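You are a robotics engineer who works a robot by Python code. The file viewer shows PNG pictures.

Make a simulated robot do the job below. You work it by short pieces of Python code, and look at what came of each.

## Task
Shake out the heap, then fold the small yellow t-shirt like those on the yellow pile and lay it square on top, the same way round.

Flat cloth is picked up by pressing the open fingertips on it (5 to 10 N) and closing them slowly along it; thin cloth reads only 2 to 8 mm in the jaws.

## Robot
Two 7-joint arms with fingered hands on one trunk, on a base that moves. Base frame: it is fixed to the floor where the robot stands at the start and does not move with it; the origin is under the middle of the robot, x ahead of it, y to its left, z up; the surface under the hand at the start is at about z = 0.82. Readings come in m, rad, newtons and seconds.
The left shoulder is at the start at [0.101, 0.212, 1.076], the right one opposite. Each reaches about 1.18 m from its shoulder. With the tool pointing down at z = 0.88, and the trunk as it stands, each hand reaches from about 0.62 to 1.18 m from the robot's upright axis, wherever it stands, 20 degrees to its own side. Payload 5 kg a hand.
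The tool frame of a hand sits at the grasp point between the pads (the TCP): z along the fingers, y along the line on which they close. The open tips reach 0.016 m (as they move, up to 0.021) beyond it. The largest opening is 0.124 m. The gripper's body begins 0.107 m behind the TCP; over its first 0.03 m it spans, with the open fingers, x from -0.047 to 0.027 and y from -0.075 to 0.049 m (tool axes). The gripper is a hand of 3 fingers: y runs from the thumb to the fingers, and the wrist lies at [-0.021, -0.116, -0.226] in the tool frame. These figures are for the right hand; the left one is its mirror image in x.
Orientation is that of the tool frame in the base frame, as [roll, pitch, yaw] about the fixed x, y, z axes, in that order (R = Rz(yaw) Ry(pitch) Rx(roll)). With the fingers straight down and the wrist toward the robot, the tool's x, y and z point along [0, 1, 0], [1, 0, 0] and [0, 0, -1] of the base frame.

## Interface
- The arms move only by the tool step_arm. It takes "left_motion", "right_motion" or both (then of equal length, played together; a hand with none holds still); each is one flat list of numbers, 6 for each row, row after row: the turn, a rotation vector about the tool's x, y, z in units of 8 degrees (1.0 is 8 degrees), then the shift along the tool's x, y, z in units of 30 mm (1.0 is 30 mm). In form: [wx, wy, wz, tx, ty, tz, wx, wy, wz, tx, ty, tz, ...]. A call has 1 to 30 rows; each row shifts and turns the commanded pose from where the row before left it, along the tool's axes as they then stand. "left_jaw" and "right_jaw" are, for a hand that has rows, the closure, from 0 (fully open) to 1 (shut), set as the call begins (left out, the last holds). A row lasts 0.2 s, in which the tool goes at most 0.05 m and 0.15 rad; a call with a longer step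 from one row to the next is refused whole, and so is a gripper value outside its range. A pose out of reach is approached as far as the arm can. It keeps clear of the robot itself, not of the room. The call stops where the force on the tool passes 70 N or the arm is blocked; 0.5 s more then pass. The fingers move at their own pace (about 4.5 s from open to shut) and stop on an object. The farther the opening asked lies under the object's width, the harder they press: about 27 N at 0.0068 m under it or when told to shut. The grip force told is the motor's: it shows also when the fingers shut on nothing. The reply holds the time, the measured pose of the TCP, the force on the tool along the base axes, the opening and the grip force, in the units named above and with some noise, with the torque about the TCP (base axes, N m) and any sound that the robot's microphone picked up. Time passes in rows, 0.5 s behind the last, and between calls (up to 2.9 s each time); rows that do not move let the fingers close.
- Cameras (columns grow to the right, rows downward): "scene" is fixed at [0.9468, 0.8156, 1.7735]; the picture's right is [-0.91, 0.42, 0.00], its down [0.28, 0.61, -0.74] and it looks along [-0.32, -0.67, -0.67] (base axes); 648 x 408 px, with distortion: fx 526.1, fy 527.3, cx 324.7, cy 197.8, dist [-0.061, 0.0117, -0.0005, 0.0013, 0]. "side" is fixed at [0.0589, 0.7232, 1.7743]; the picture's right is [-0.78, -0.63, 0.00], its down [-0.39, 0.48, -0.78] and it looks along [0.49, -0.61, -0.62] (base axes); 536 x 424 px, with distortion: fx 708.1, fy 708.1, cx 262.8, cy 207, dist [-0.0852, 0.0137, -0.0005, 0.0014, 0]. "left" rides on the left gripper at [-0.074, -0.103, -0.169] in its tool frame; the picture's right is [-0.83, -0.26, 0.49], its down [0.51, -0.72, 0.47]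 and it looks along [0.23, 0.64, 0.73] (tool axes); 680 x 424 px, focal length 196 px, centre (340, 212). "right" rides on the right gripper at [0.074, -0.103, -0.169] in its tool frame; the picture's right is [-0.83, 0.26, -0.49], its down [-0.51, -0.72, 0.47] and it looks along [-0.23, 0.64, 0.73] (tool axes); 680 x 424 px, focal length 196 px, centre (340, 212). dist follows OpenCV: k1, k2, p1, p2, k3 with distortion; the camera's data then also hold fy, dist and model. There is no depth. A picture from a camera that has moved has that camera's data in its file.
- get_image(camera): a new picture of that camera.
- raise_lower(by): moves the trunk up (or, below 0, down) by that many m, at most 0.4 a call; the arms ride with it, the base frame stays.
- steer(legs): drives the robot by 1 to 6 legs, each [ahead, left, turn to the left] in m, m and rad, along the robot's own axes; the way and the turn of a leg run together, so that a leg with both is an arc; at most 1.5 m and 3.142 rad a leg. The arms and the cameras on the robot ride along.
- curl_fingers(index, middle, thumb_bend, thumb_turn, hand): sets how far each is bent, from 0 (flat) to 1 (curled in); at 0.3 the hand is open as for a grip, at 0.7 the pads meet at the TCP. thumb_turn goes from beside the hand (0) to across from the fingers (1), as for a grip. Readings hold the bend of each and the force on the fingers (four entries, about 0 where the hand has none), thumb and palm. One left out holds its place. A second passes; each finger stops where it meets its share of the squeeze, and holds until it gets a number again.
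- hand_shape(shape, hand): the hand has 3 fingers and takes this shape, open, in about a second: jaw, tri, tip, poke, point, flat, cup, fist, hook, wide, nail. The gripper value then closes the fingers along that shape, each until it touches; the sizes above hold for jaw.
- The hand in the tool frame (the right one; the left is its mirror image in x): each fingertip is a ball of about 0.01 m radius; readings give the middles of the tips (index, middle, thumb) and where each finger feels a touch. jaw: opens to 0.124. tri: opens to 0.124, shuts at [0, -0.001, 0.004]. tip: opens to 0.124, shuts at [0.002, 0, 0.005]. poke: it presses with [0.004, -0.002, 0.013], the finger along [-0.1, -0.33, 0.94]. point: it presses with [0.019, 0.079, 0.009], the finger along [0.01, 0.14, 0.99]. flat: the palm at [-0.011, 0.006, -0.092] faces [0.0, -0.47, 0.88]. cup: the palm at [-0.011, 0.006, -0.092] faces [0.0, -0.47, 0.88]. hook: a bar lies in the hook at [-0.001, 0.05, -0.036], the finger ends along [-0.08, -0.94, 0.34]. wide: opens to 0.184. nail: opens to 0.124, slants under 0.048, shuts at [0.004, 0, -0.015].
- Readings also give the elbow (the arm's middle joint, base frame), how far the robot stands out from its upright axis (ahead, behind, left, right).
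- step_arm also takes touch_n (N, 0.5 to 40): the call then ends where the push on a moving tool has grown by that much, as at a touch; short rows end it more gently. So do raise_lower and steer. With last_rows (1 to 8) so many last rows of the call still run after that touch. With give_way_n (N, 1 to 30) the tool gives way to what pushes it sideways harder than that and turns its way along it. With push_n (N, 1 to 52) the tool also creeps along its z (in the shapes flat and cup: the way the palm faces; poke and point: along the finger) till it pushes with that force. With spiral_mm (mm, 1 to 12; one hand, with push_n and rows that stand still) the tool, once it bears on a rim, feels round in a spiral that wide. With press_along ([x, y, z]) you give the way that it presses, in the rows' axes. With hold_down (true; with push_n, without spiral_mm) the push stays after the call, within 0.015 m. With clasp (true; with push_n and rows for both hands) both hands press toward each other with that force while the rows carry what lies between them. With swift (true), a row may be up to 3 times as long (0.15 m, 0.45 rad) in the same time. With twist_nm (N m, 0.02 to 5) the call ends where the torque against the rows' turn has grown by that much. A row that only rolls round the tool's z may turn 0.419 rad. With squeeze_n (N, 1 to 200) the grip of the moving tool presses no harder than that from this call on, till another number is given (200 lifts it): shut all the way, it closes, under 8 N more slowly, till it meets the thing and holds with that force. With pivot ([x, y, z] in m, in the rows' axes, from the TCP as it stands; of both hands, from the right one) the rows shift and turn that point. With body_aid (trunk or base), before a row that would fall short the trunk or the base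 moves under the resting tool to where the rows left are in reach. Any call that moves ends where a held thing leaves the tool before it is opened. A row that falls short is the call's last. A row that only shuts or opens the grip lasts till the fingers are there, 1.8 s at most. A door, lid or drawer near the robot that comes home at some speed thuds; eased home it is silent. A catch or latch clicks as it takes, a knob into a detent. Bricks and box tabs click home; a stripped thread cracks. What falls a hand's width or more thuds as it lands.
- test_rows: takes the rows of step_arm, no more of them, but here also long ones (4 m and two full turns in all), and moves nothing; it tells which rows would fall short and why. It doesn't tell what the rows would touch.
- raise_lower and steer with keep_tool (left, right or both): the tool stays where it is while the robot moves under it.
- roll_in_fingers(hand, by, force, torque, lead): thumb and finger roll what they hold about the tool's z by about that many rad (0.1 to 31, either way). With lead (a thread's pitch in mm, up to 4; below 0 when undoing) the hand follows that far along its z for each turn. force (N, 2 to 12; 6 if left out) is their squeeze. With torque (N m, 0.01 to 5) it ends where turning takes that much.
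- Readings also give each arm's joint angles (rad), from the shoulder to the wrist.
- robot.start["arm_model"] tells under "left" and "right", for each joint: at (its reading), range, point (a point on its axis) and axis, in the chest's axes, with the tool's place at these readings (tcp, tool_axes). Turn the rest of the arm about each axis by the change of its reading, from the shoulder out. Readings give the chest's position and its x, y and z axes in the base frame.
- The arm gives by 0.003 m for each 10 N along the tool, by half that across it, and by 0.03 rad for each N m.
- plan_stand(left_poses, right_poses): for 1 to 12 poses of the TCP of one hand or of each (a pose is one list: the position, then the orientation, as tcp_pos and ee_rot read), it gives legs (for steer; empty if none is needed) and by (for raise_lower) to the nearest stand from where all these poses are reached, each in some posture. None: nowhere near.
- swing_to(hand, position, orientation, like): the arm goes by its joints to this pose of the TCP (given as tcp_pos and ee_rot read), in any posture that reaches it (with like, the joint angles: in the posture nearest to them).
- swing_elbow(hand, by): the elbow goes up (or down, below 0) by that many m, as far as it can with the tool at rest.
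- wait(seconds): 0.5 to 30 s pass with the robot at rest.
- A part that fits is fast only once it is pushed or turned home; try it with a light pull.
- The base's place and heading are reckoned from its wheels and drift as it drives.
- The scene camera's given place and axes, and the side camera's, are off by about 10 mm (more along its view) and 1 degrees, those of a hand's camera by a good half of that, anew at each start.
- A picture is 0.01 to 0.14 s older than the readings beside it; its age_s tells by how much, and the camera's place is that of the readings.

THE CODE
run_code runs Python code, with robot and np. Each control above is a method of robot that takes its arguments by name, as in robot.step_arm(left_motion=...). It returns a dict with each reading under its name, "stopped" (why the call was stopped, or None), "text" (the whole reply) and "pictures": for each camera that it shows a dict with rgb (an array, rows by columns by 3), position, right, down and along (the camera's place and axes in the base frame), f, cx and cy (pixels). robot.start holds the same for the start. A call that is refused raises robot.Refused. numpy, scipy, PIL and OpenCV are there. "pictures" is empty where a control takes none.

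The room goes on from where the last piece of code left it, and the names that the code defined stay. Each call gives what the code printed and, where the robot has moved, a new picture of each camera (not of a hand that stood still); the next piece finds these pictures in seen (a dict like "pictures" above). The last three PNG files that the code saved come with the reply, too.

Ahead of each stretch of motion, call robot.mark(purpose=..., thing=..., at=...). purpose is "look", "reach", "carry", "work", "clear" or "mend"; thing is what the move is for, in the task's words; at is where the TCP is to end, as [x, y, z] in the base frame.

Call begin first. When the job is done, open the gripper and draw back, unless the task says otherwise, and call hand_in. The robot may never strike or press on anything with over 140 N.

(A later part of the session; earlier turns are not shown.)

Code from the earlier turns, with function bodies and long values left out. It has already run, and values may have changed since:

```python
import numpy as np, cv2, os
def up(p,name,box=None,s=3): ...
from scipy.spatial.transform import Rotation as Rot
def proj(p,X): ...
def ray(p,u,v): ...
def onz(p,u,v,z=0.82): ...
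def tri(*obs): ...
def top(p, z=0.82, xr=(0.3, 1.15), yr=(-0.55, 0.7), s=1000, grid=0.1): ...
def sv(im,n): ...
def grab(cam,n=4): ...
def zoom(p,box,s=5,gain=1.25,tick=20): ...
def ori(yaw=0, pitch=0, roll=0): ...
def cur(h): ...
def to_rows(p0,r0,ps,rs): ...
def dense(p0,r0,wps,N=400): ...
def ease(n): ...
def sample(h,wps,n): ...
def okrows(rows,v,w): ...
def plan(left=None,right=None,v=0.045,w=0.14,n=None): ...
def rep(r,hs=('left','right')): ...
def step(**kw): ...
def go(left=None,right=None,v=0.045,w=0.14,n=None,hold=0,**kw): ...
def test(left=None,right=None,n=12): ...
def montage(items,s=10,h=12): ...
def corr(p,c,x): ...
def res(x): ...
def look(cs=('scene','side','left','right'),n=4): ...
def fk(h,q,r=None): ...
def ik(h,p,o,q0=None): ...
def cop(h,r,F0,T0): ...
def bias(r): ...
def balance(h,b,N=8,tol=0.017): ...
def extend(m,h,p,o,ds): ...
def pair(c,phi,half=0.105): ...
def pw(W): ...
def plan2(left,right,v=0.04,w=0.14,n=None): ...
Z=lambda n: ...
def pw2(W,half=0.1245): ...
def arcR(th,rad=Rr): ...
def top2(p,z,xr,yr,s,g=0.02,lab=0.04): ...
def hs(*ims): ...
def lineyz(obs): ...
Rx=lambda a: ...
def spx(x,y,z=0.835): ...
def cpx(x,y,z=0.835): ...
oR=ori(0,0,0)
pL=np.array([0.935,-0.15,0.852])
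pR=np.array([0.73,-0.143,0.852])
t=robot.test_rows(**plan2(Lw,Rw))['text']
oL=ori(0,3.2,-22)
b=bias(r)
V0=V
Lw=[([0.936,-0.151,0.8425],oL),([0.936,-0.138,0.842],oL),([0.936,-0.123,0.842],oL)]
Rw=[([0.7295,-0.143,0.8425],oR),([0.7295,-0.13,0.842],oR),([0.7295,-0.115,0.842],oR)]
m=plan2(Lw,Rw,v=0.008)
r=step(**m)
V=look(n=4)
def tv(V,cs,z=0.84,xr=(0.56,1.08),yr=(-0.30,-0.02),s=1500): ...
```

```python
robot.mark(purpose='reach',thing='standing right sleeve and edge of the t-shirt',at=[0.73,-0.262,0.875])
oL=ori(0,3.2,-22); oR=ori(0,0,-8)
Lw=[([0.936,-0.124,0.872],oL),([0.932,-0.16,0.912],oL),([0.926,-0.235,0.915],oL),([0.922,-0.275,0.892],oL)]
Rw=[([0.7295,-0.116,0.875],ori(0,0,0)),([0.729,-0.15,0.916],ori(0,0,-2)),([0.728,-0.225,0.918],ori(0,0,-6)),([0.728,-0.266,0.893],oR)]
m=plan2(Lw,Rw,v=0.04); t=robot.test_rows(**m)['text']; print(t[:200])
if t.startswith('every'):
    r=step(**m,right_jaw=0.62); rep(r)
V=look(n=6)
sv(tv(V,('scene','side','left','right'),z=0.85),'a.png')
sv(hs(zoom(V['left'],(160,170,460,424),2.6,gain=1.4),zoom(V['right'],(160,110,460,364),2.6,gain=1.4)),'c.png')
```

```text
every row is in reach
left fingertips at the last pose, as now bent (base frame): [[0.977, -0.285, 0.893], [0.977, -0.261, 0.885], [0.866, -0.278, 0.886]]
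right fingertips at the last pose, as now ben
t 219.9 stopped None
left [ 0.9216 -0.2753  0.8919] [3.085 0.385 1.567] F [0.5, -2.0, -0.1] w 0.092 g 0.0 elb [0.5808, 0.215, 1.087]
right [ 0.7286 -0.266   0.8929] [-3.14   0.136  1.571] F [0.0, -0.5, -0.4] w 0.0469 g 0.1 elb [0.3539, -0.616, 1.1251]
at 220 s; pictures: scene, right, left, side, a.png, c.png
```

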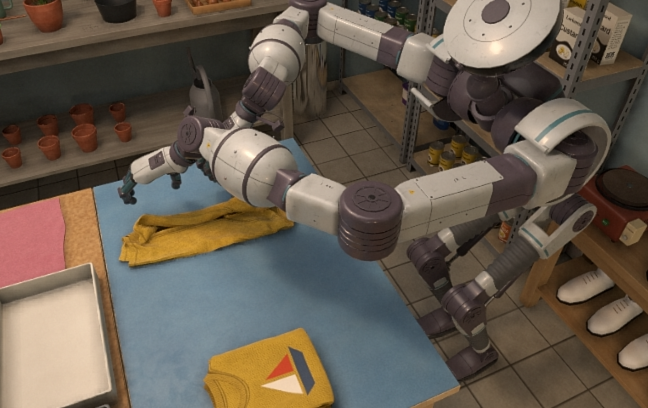

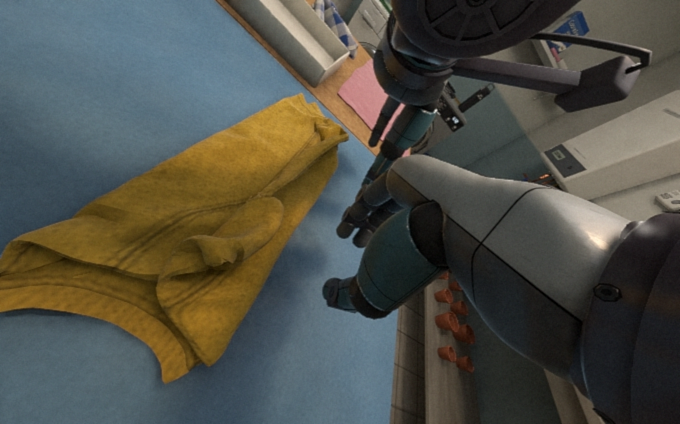

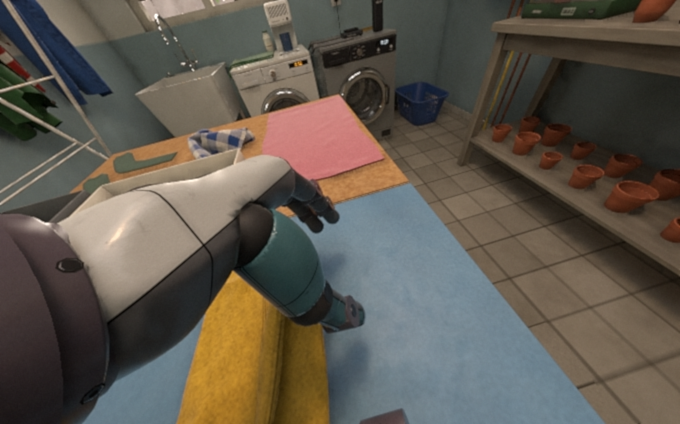

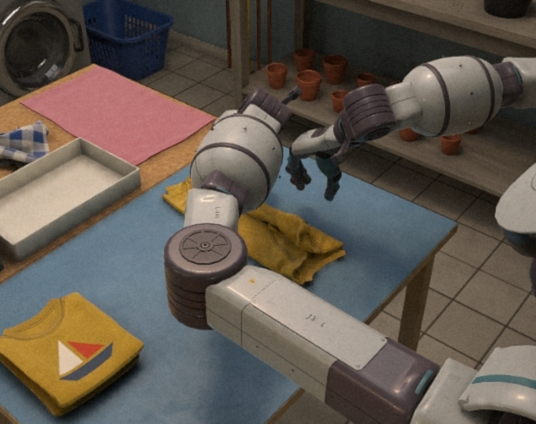

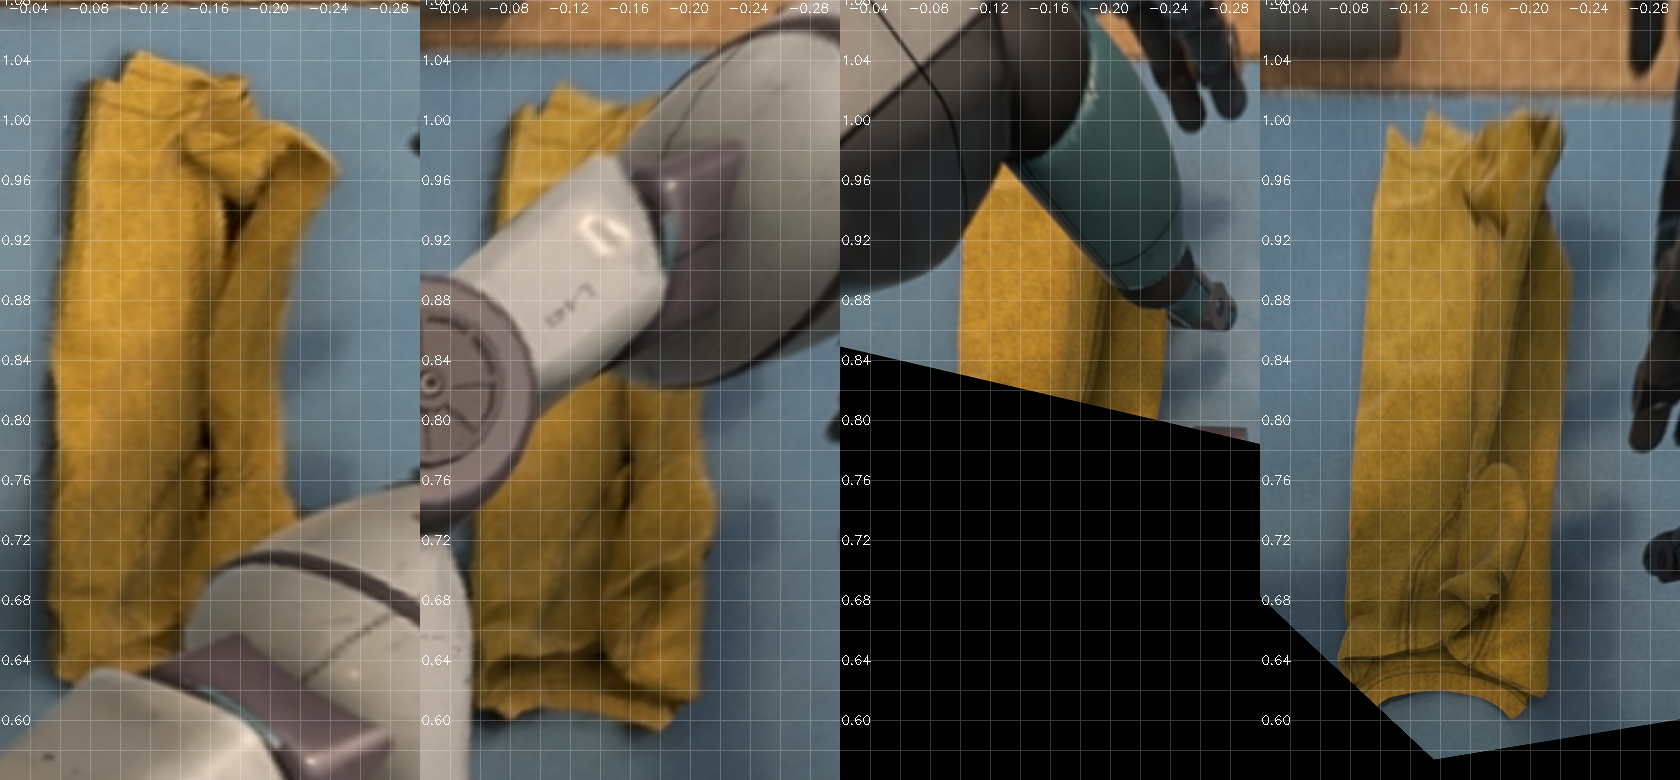

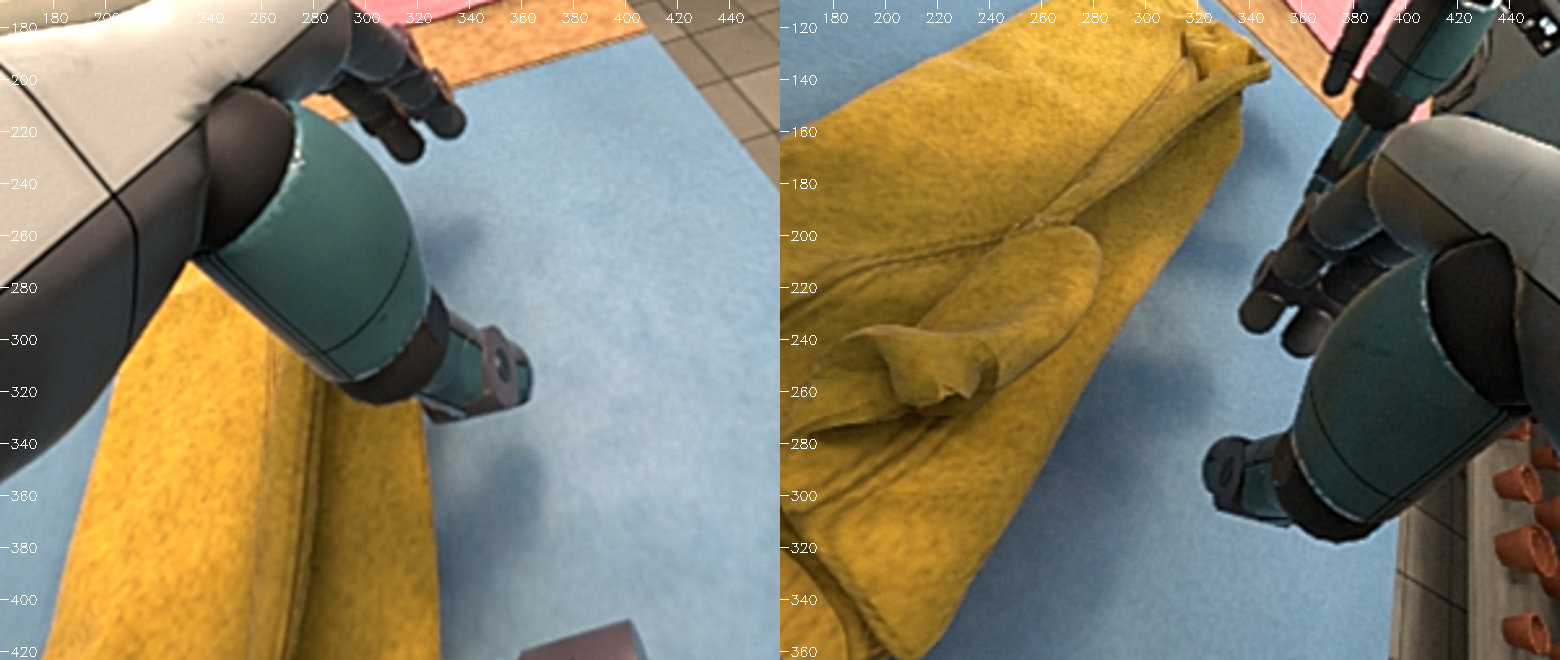

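```python
robot.mark(purpose='work',thing='brush the right sleeve and edge of the t-shirt flat',at=[0.728,-0.11,0.868])
oL=ori(0,7,-22); V0=V
Lw=[([0.92,-0.256,0.871],oL),([0.921,-0.215,0.867],oL),([0.924,-0.175,0.865],oL),([0.927,-0.14,0.864],oL)]
Rw=[([0.728,-0.244,0.875],oR),([0.728,-0.20,0.871],oR),([0.728,-0.155,0.869],oR),([0.728,-0.115,0.867],oR)]
m=plan2(Lw,Rw,v=0.018); t=robot.test_rows(**m)['text']; print(t[:200])
if t.startswith('every'):
    r=step(**m); rep(r)
V=look(n=6)
sv(tv(V,('scene','side','left','right'),z=0.85,yr=(-0.28,0.02)),'a.png')
sv(hs(zoom(V['left'],(220,170,520,424),2.6,gain=1.4),zoom(V['right'],(200,130,500,384),2.6,gain=1.4)),'c.png')
```

```text
every row is in reach
left fingertips at the last pose, as now bent (base frame): [[0.982, -0.148, 0.868], [0.982, -0.124, 0.86], [0.872, -0.144, 0.855]]
right fingertips at the last pose, as now bent
t 222.8 stopped None
left [ 0.9268 -0.1399  0.864 ] [3.023 0.383 1.577] F [0.9, -2.4, -0.3] w 0.092 g 0.0 elb [0.563, 0.3411, 1.0739]
right [ 0.7281 -0.1151  0.8667] [3.142 0.138 1.571] F [-0.4, -0.2, -0.3] w 0.0469 g 0.0 elb [0.4639, -0.5209, 1.1299]
at 223 s; pictures: scene, right, left, side, a.png, c.png
```

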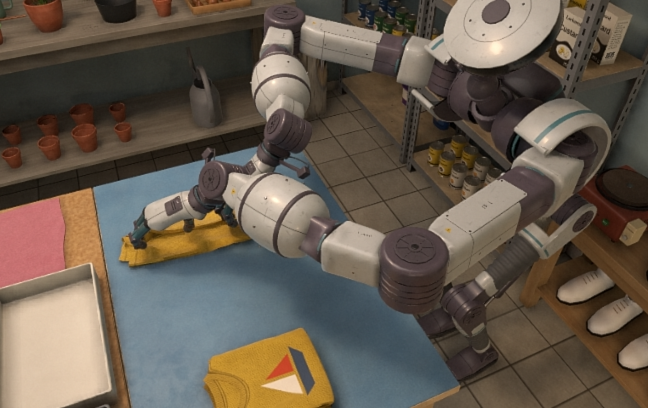

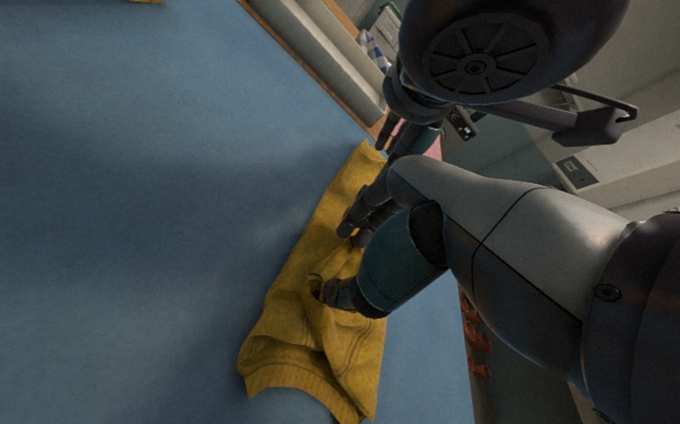

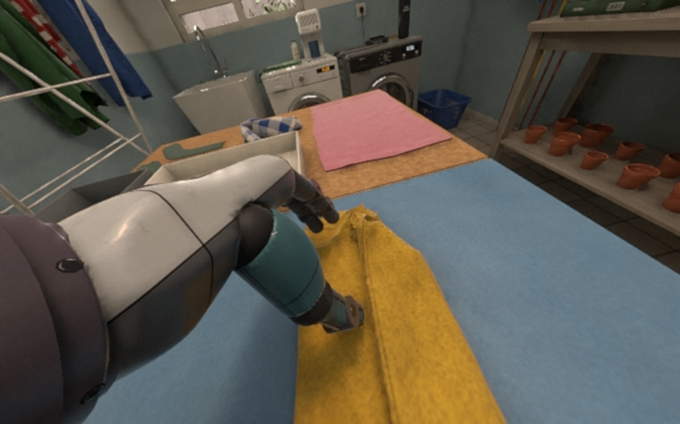

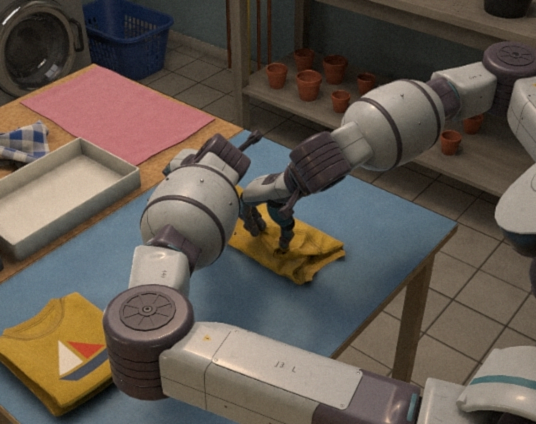

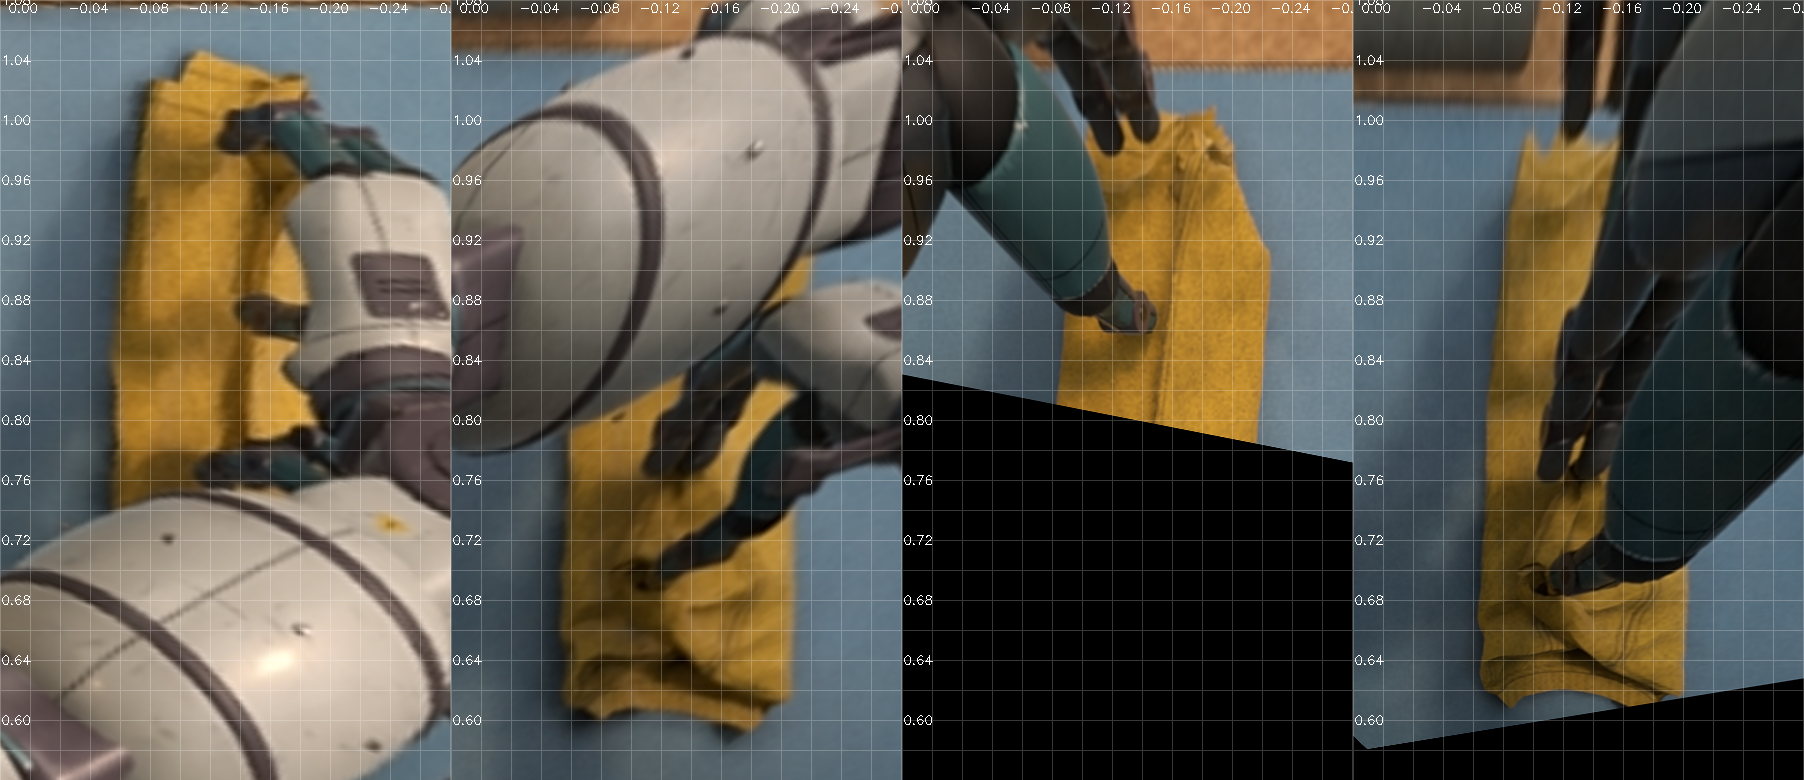

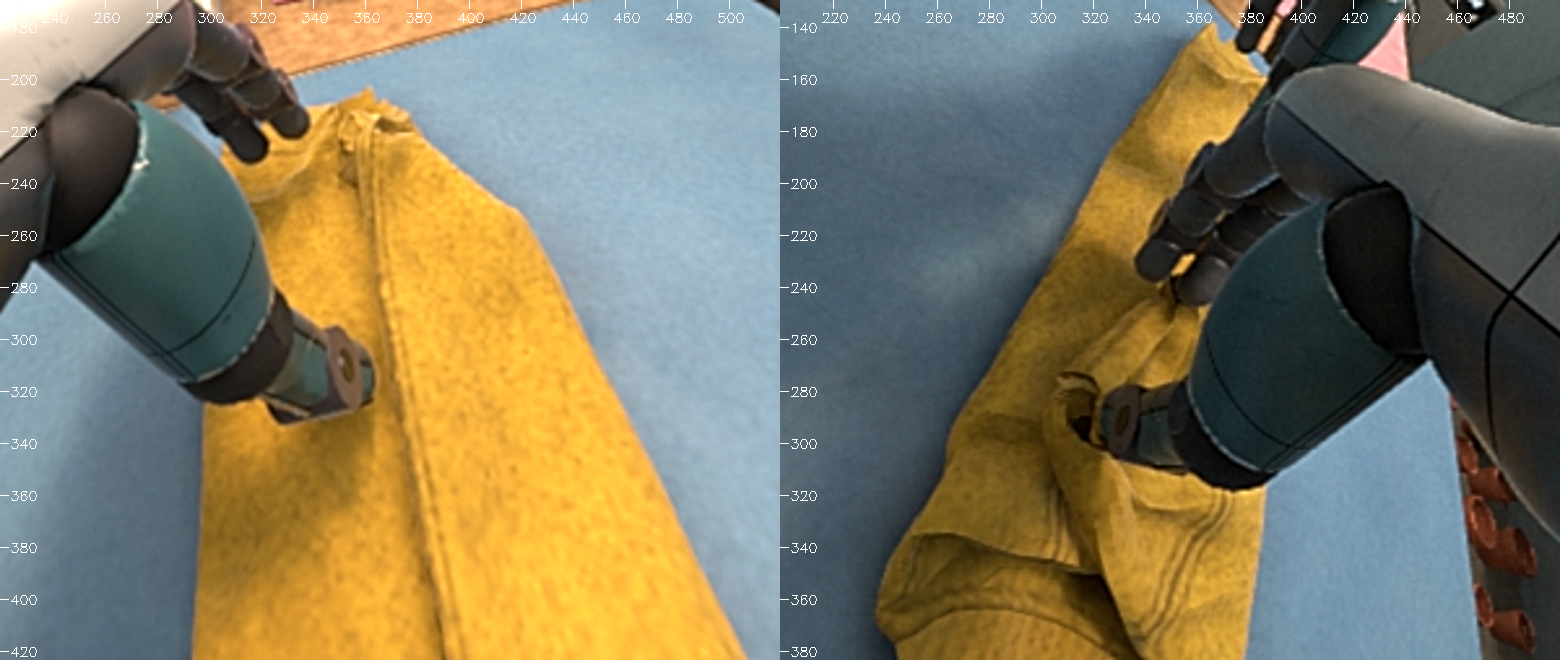

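```python
from scipy.optimize import least_squares
def two_tip(h,thumb,mid,roll,half,z):
    s=1 if h=='right' else -1
    T=np.array([0,-half,0.0028]); M=np.array([-0.016*s,half,0.0046])
    def f(x):
        o=ori(x[3],x[4],roll); p=x[:3]
        a=p+o.apply(T); b=p+o.apply(M)
        return [a[0]-thumb[0],a[1]-thumb[1],a[2]-z,b[1]-mid[1],b[2]-z]
    x=least_squares(f,[0.75,-0.1,0.85,0,0]).x
    o=ori(x[3],x[4],roll)
    print(h,np.round(x,4),'mid',np.round(x[:3]+o.apply(M),3),'idx',np.round(x[:3]+o.apply([0.0085*s,half,0.004]),3))
    return x[:3],o
pL,oL=two_tip('left',(0.662,-0.106),(0.806,-0.116),-32,0.072,0.838)
pR,oR=two_tip('right',(0.667,-0.168),(0.78,-0.181),32,0.057,0.839)
up=np.array([0,0,1.])
Lw=[([0.915,-0.12,0.90],ori(0,6,-26)),([0.85,-0.06,0.925],ori(-4,5,-32)),(pL+[0,0.01,0.06],oL),(pL+0.03*up,oL),(pL,oL)]
Rw=[([0.725,-0.125,0.90],ori(0,0,-2)),([0.715,-0.185,0.92],ori(0,2,22)),(pR+[0,-0.008,0.055],oR),(pR+0.03*up,oR),(pR,oR)]
m=plan2(Lw,Rw,v=0.04); print(len(m['left_motion'])//6, robot.test_rows(**m)['text'])
```

```text
left [  0.733   -0.1157   0.8454 -11.439    4.6971] mid [ 0.807 -0.116  0.838] idx [ 0.802 -0.136  0.851]
right [ 0.7236 -0.1697  0.8464  2.9484  5.9353] mid [ 0.781 -0.181  0.839] idx [ 0.78  -0.161  0.852]
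15 every row is in reach
left fingertips at the last pose, as now bent (base frame): [[0.786, -0.135, 0.849], [0.79, -0.113, 0.837], [0.678, -0.109, 0.838]]
right fingertips at the last pose, as now bent (base frame): [[0.757, -0.161, 0.849], [0.758, -0.181, 0.837], [0.69, -0.168, 0.841]]
at 223 s; pictures: scene, side
```

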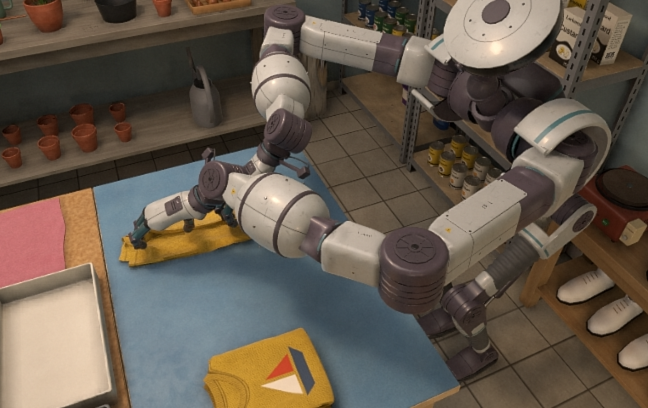

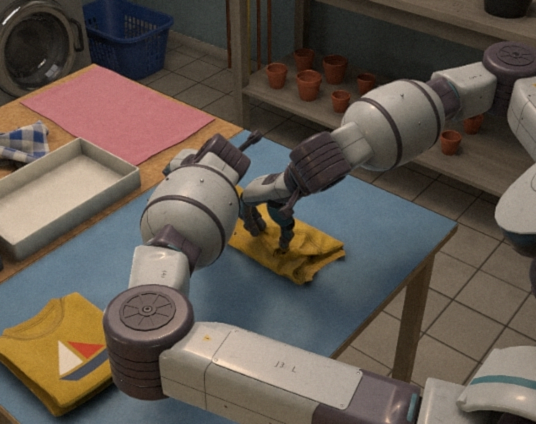

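```python
def spheres(h,p,o,half):
    s=1 if h=='right' else -1
    P=[([0.0085*s,half,0.004],0.011),([-0.016*s,half,0.005],0.011),([0,-half,0.003],0.011),([0.012*s,0.5*half+0.04,-0.045],0.016),([-0.016*s,0.5*half+0.04,-0.045],0.016),([0,-0.5*half-0.035,-0.035],0.015),
       ([-0.008*s,0.03,-0.09],0.035),([-0.01*s,-0.012,-0.125],0.04),([0,-0.055,-0.085],0.028),([0.074*s,-0.103,-0.169],0.027),([0.045*s,-0.095,-0.185],0.012),([-0.015*s,-0.06,-0.17],0.04),([-0.021*s,-0.116,-0.226],0.058)]
    return np.array([p+o.apply(a) for a,_ in P]),np.array([r for _,r in P])
def roll_out(h,rows):
    p,o=cur(h); out=[]
    for w in np.array(rows).reshape(-1,6):
        p=p+o.apply(w[3:]*0.03); o=o*Rot.from_rotvec(w[:3]*np.radians(8)); out.append((p,o))
    return out
def gap(m,hl,hr):
    res=[]
    for (a,oa),(c,oc) in zip(roll_out('left',m['left_motion']),roll_out('right',m['right_motion'])):
        A,ra=spheres('left',a,oa,hl);B,rb=spheres('right',c,oc,hr)
        D=np.linalg.norm(A[:,None]-B[None],axis=2)-ra[:,None]-rb[None]; i=np.unravel_index(D.argmin(),D.shape); res.append((round(D.min(),3),int(i[0]),int(i[1])))
    return res
pL,oL=two_tip('left',(0.662,-0.105),(0.806,-0.114),-32,0.072,0.838)
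pR,oR=two_tip('right',(0.667,-0.170),(0.78,-0.183),32,0.057,0.839)
Lw=[([0.92,-0.12,0.895],ori(0,6,-26)),([0.87,-0.07,0.915],ori(-4,5,-32)),(pL+[0.008,0.022,0.06],oL),(pL+[0,0.002,0.03],oL),(pL,oL)]
Rw=[([0.726,-0.122,0.897],ori(0,0,-3)),([0.718,-0.18,0.915],ori(0,2,22)),(pR+[0,-0.014,0.055],oR),(pR+0.03*up,oR),(pR,oR)]
m=plan2(Lw,Rw,v=0.04); print(len(m['left_motion'])//6, robot.test_rows(**m)['text'][:100]); g=gap(m,0.072,0.057); print(g)
```

```text
left [  0.7331  -0.1142   0.8454 -11.0427   4.6971] mid [ 0.807 -0.114  0.838] idx [ 0.803 -0.134  0.851]
right [ 0.7236 -0.1717  0.8464  2.9484  5.9353] mid [ 0.781 -0.183  0.839] idx [ 0.78  -0.163  0.852]
14 every row is in reach
left fingertips at the last pose, as now bent (base frame): [[0.786, -0.133, 0
[(np.float64(0.025), 8, 3), (np.float64(0.025), 5, 3), (np.float64(0.026), 5, 3), (np.float64(0.044), 5, 3), (np.float64(0.063), 2, 0), (np.float64(0.08), 2, 0), (np.float64(0.082), 2, 0), (np.float64(0.086), 2, 0), (np.float64(0.085), 0, 0), (np.float64(0.06), 0, 0), (np.float64(0.043), 0, 0), (np.float64(0.017), 0, 0), (np.float64(0.015), 0, 0), (np.float64(0.014), 0, 0)]
at 223 s; pictures: scene, side
```

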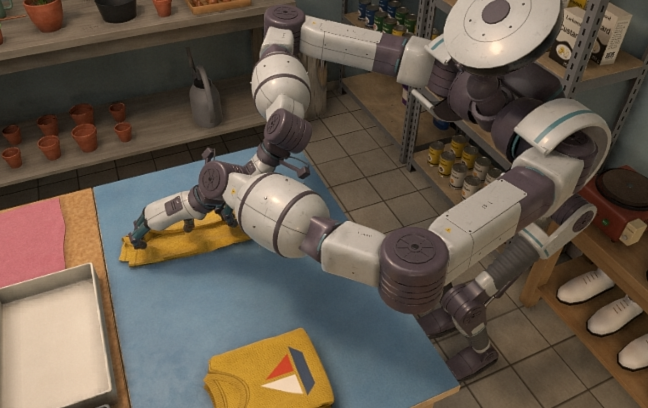

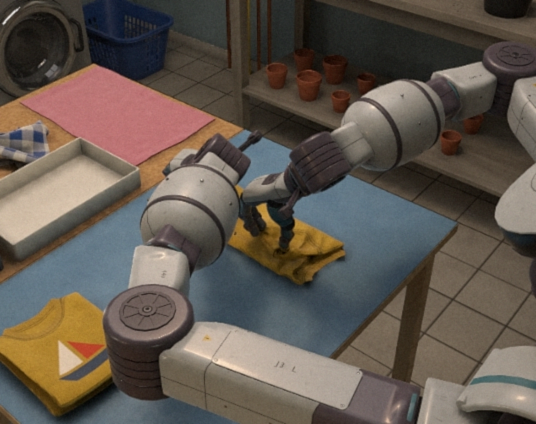

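```python
robot.mark(purpose='reach',thing='both flaps of the t-shirt, to smooth them outward',at=list(np.round(pL,3)))
m=plan2(Lw[:-1],Rw[:-1],v=0.035); m={k:x+Z(1) for k,x in m.items()}
r=step(**m,left_jaw=0.0,right_jaw=0.24); rep(r)
V=look(n=6)
sv(tv(V,('scene','side','left','right'),z=0.85,yr=(-0.28,0.02)),'a.png')
sv(hs(zoom(V['left'],(220,150,520,424),2.6,gain=1.4),zoom(V['right'],(160,150,460,424),2.6,gain=1.4)),'c.png')
```

```text
t 226.9 stopped None
left [ 0.7328 -0.1115  0.8757] [3.055 0.557 1.369] F [0.5, -2.7, 0.6] w 0.1153 g 0.0 elb [0.5051, 0.4699, 1.0491]
right [ 0.7234 -0.1713  0.877 ] [ 3.031 -0.556  1.621] F [-0.2, -0.2, -0.5] w 0.0935 g 0.0 elb [0.3049, -0.646, 1.0661]
at 230 s; pictures: scene, right, left, side, a.png, c.png
```

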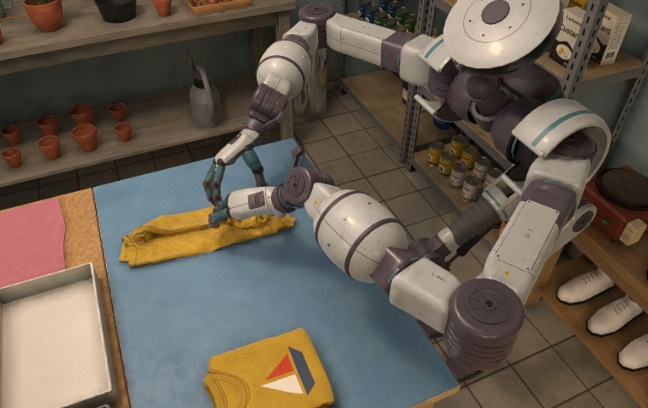

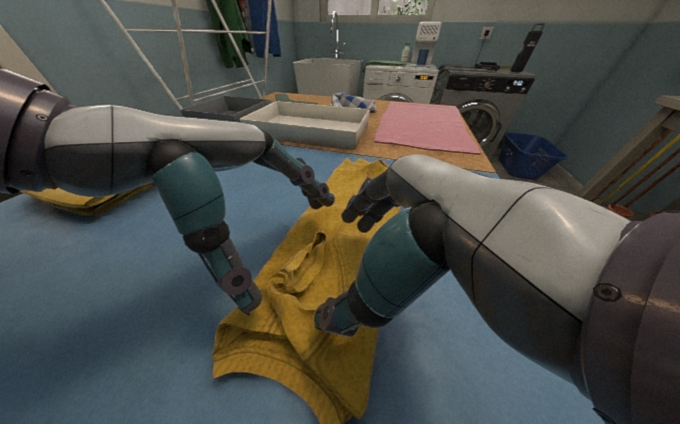

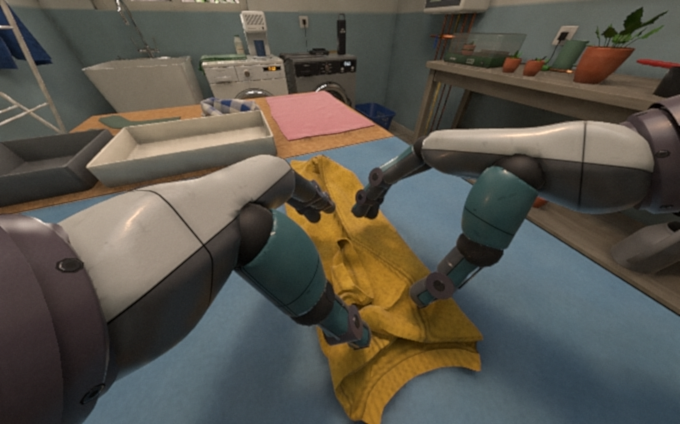

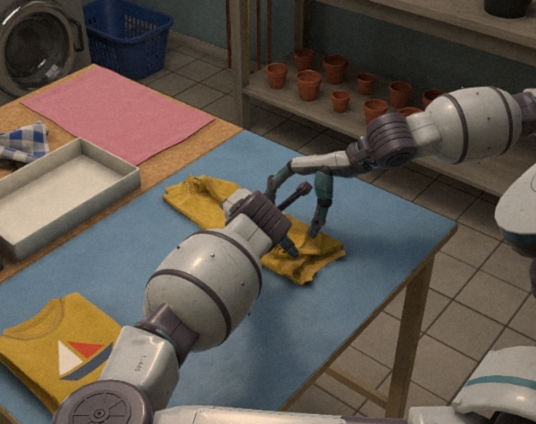

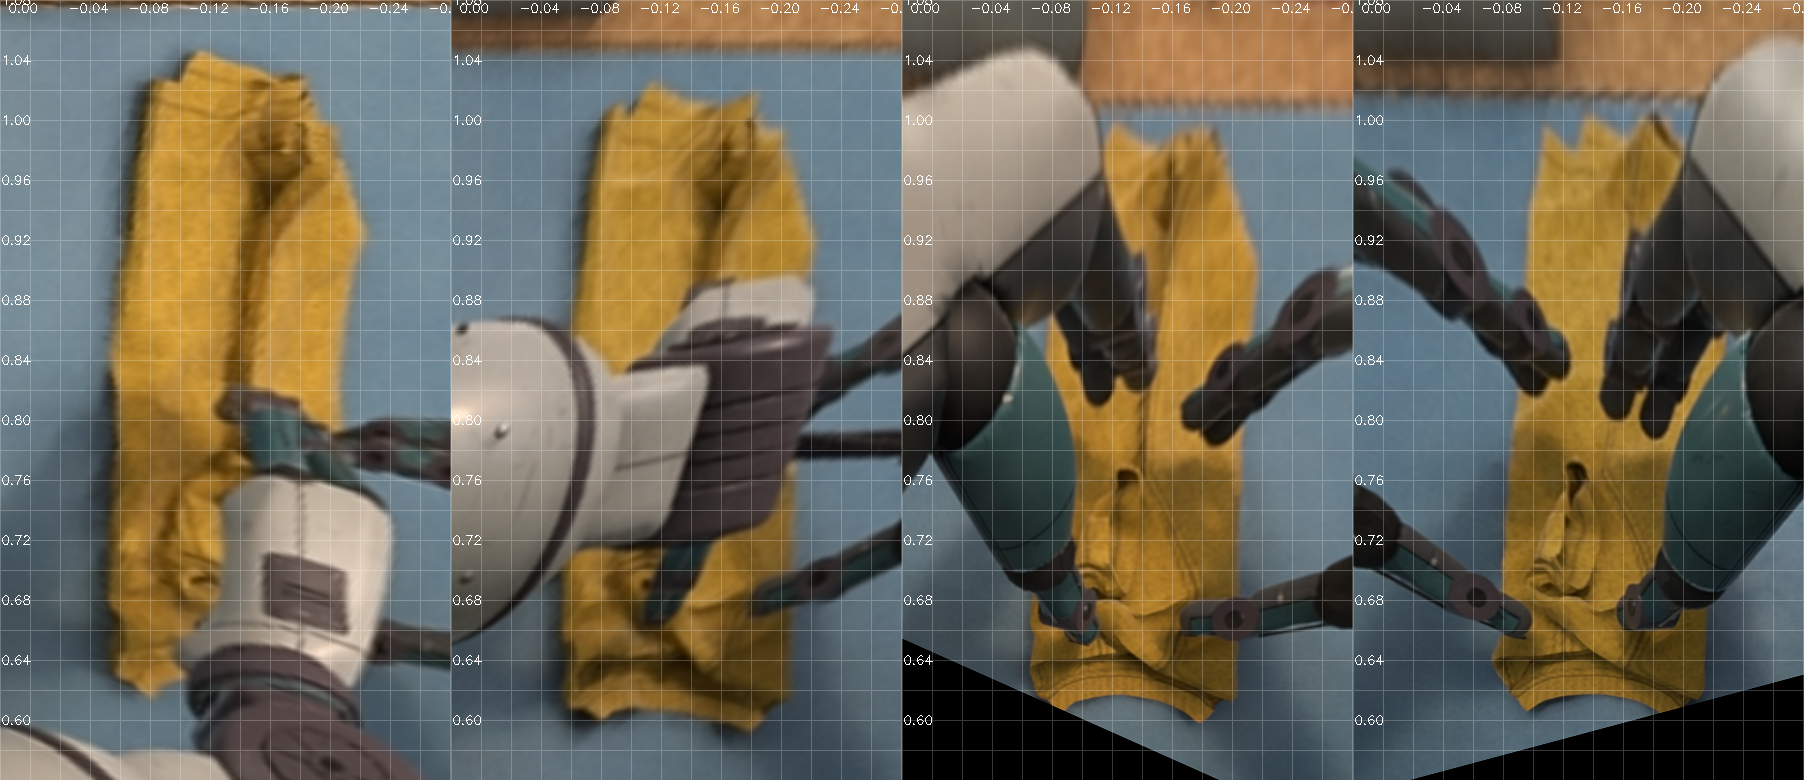

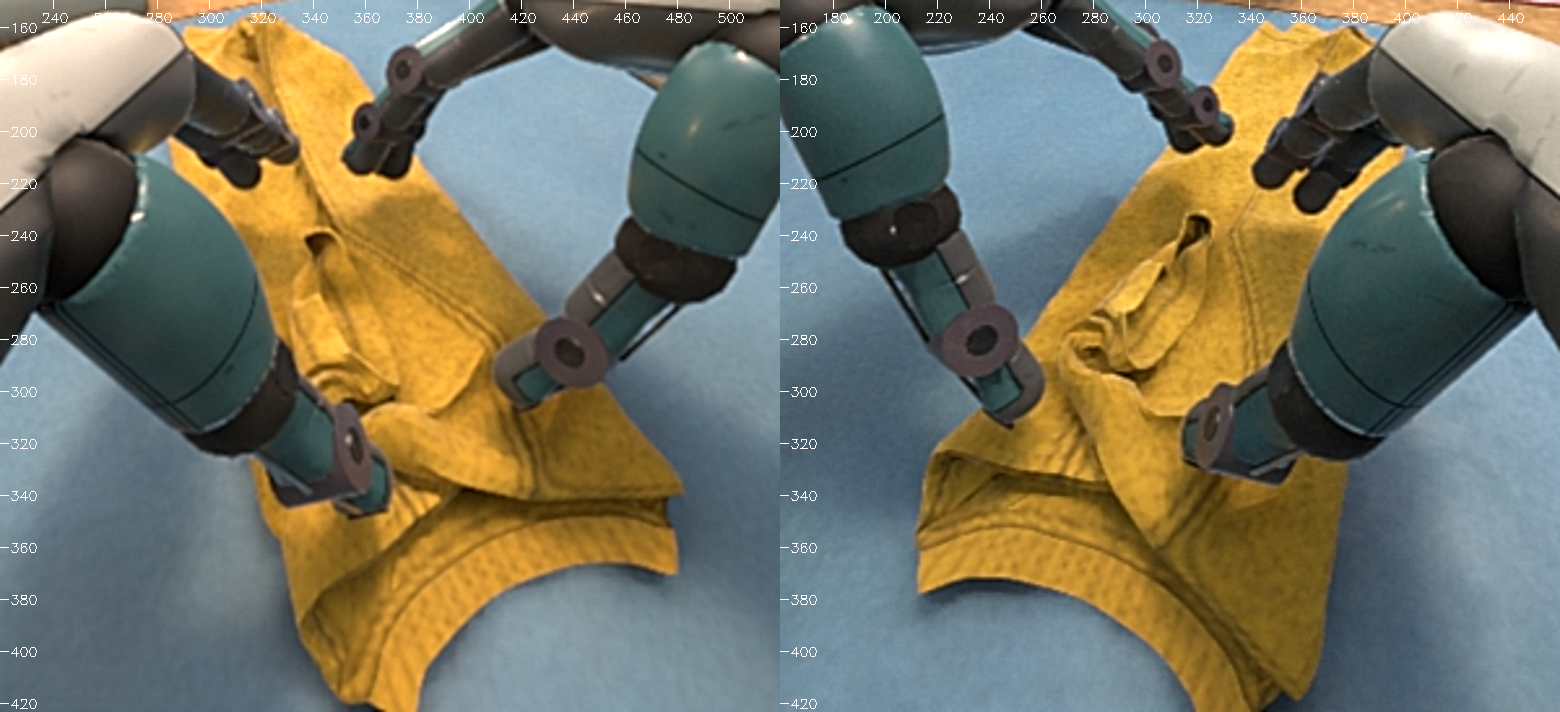

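```python
robot.mark(purpose='work',thing='smooth both flaps of the t-shirt outward to the width of the pile',at=[0.735,-0.07,0.845])
V0=V
n_=np.array([0.08,1,0]); n_/=np.linalg.norm(n_)
Lw=[(pL+[0,0.002,0.008],oL),(pL+[0,0.003,0],oL),(pL+0.014*n_,oL),(pL+0.028*n_,oL)]
Rw=[(pR+[0,0,0.008],oR),(pR+[0,-0.001,0],oR),(pR-0.009*n_,oR),(pR-0.018*n_,oR)]
m=plan2(Lw,Rw,v=0.01); r=step(**m); rep(r)
for h in ('left','right'):
    p,o=cur(h); print(h,np.round(p+o.apply(r[h+'_fingertips']),3))
V=look(n=6)
sv(np.vstack([tv(V0,('scene','side','left','right'),z=0.84,yr=(-0.28,0.02),s=1300),tv(V,('scene','side','left','right'),z=0.84,yr=(-0.28,0.02),s=1300)]),'a.png')
sv(hs(zoom(V['left'],(220,150,520,424),2.6,gain=1.4),zoom(V['right'],(160,150,460,424),2.6,gain=1.4)),'c.png')
```

```text
t 231.8 stopped None
left [ 0.7354 -0.0859  0.8454] [3.055 0.557 1.379] F [0.5, -2.9, 0.8] w 0.1168 g 0.1 elb [0.4901, 0.489, 1.033]
right [ 0.7221 -0.1893  0.8467] [ 3.038 -0.56   1.625] F [-0.2, 0.3, -0.2] w 0.0936 g 0.0 elb [0.2921, -0.652, 1.0569]
left [[ 0.804 -0.106  0.852]
 [ 0.809 -0.086  0.838]
 [ 0.664 -0.076  0.838]]
right [[ 0.778 -0.18   0.851]
 [ 0.78  -0.2    0.839]
 [ 0.665 -0.187  0.838]]
at 235 s; pictures: scene, right, left, side, a.png, c.png
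```

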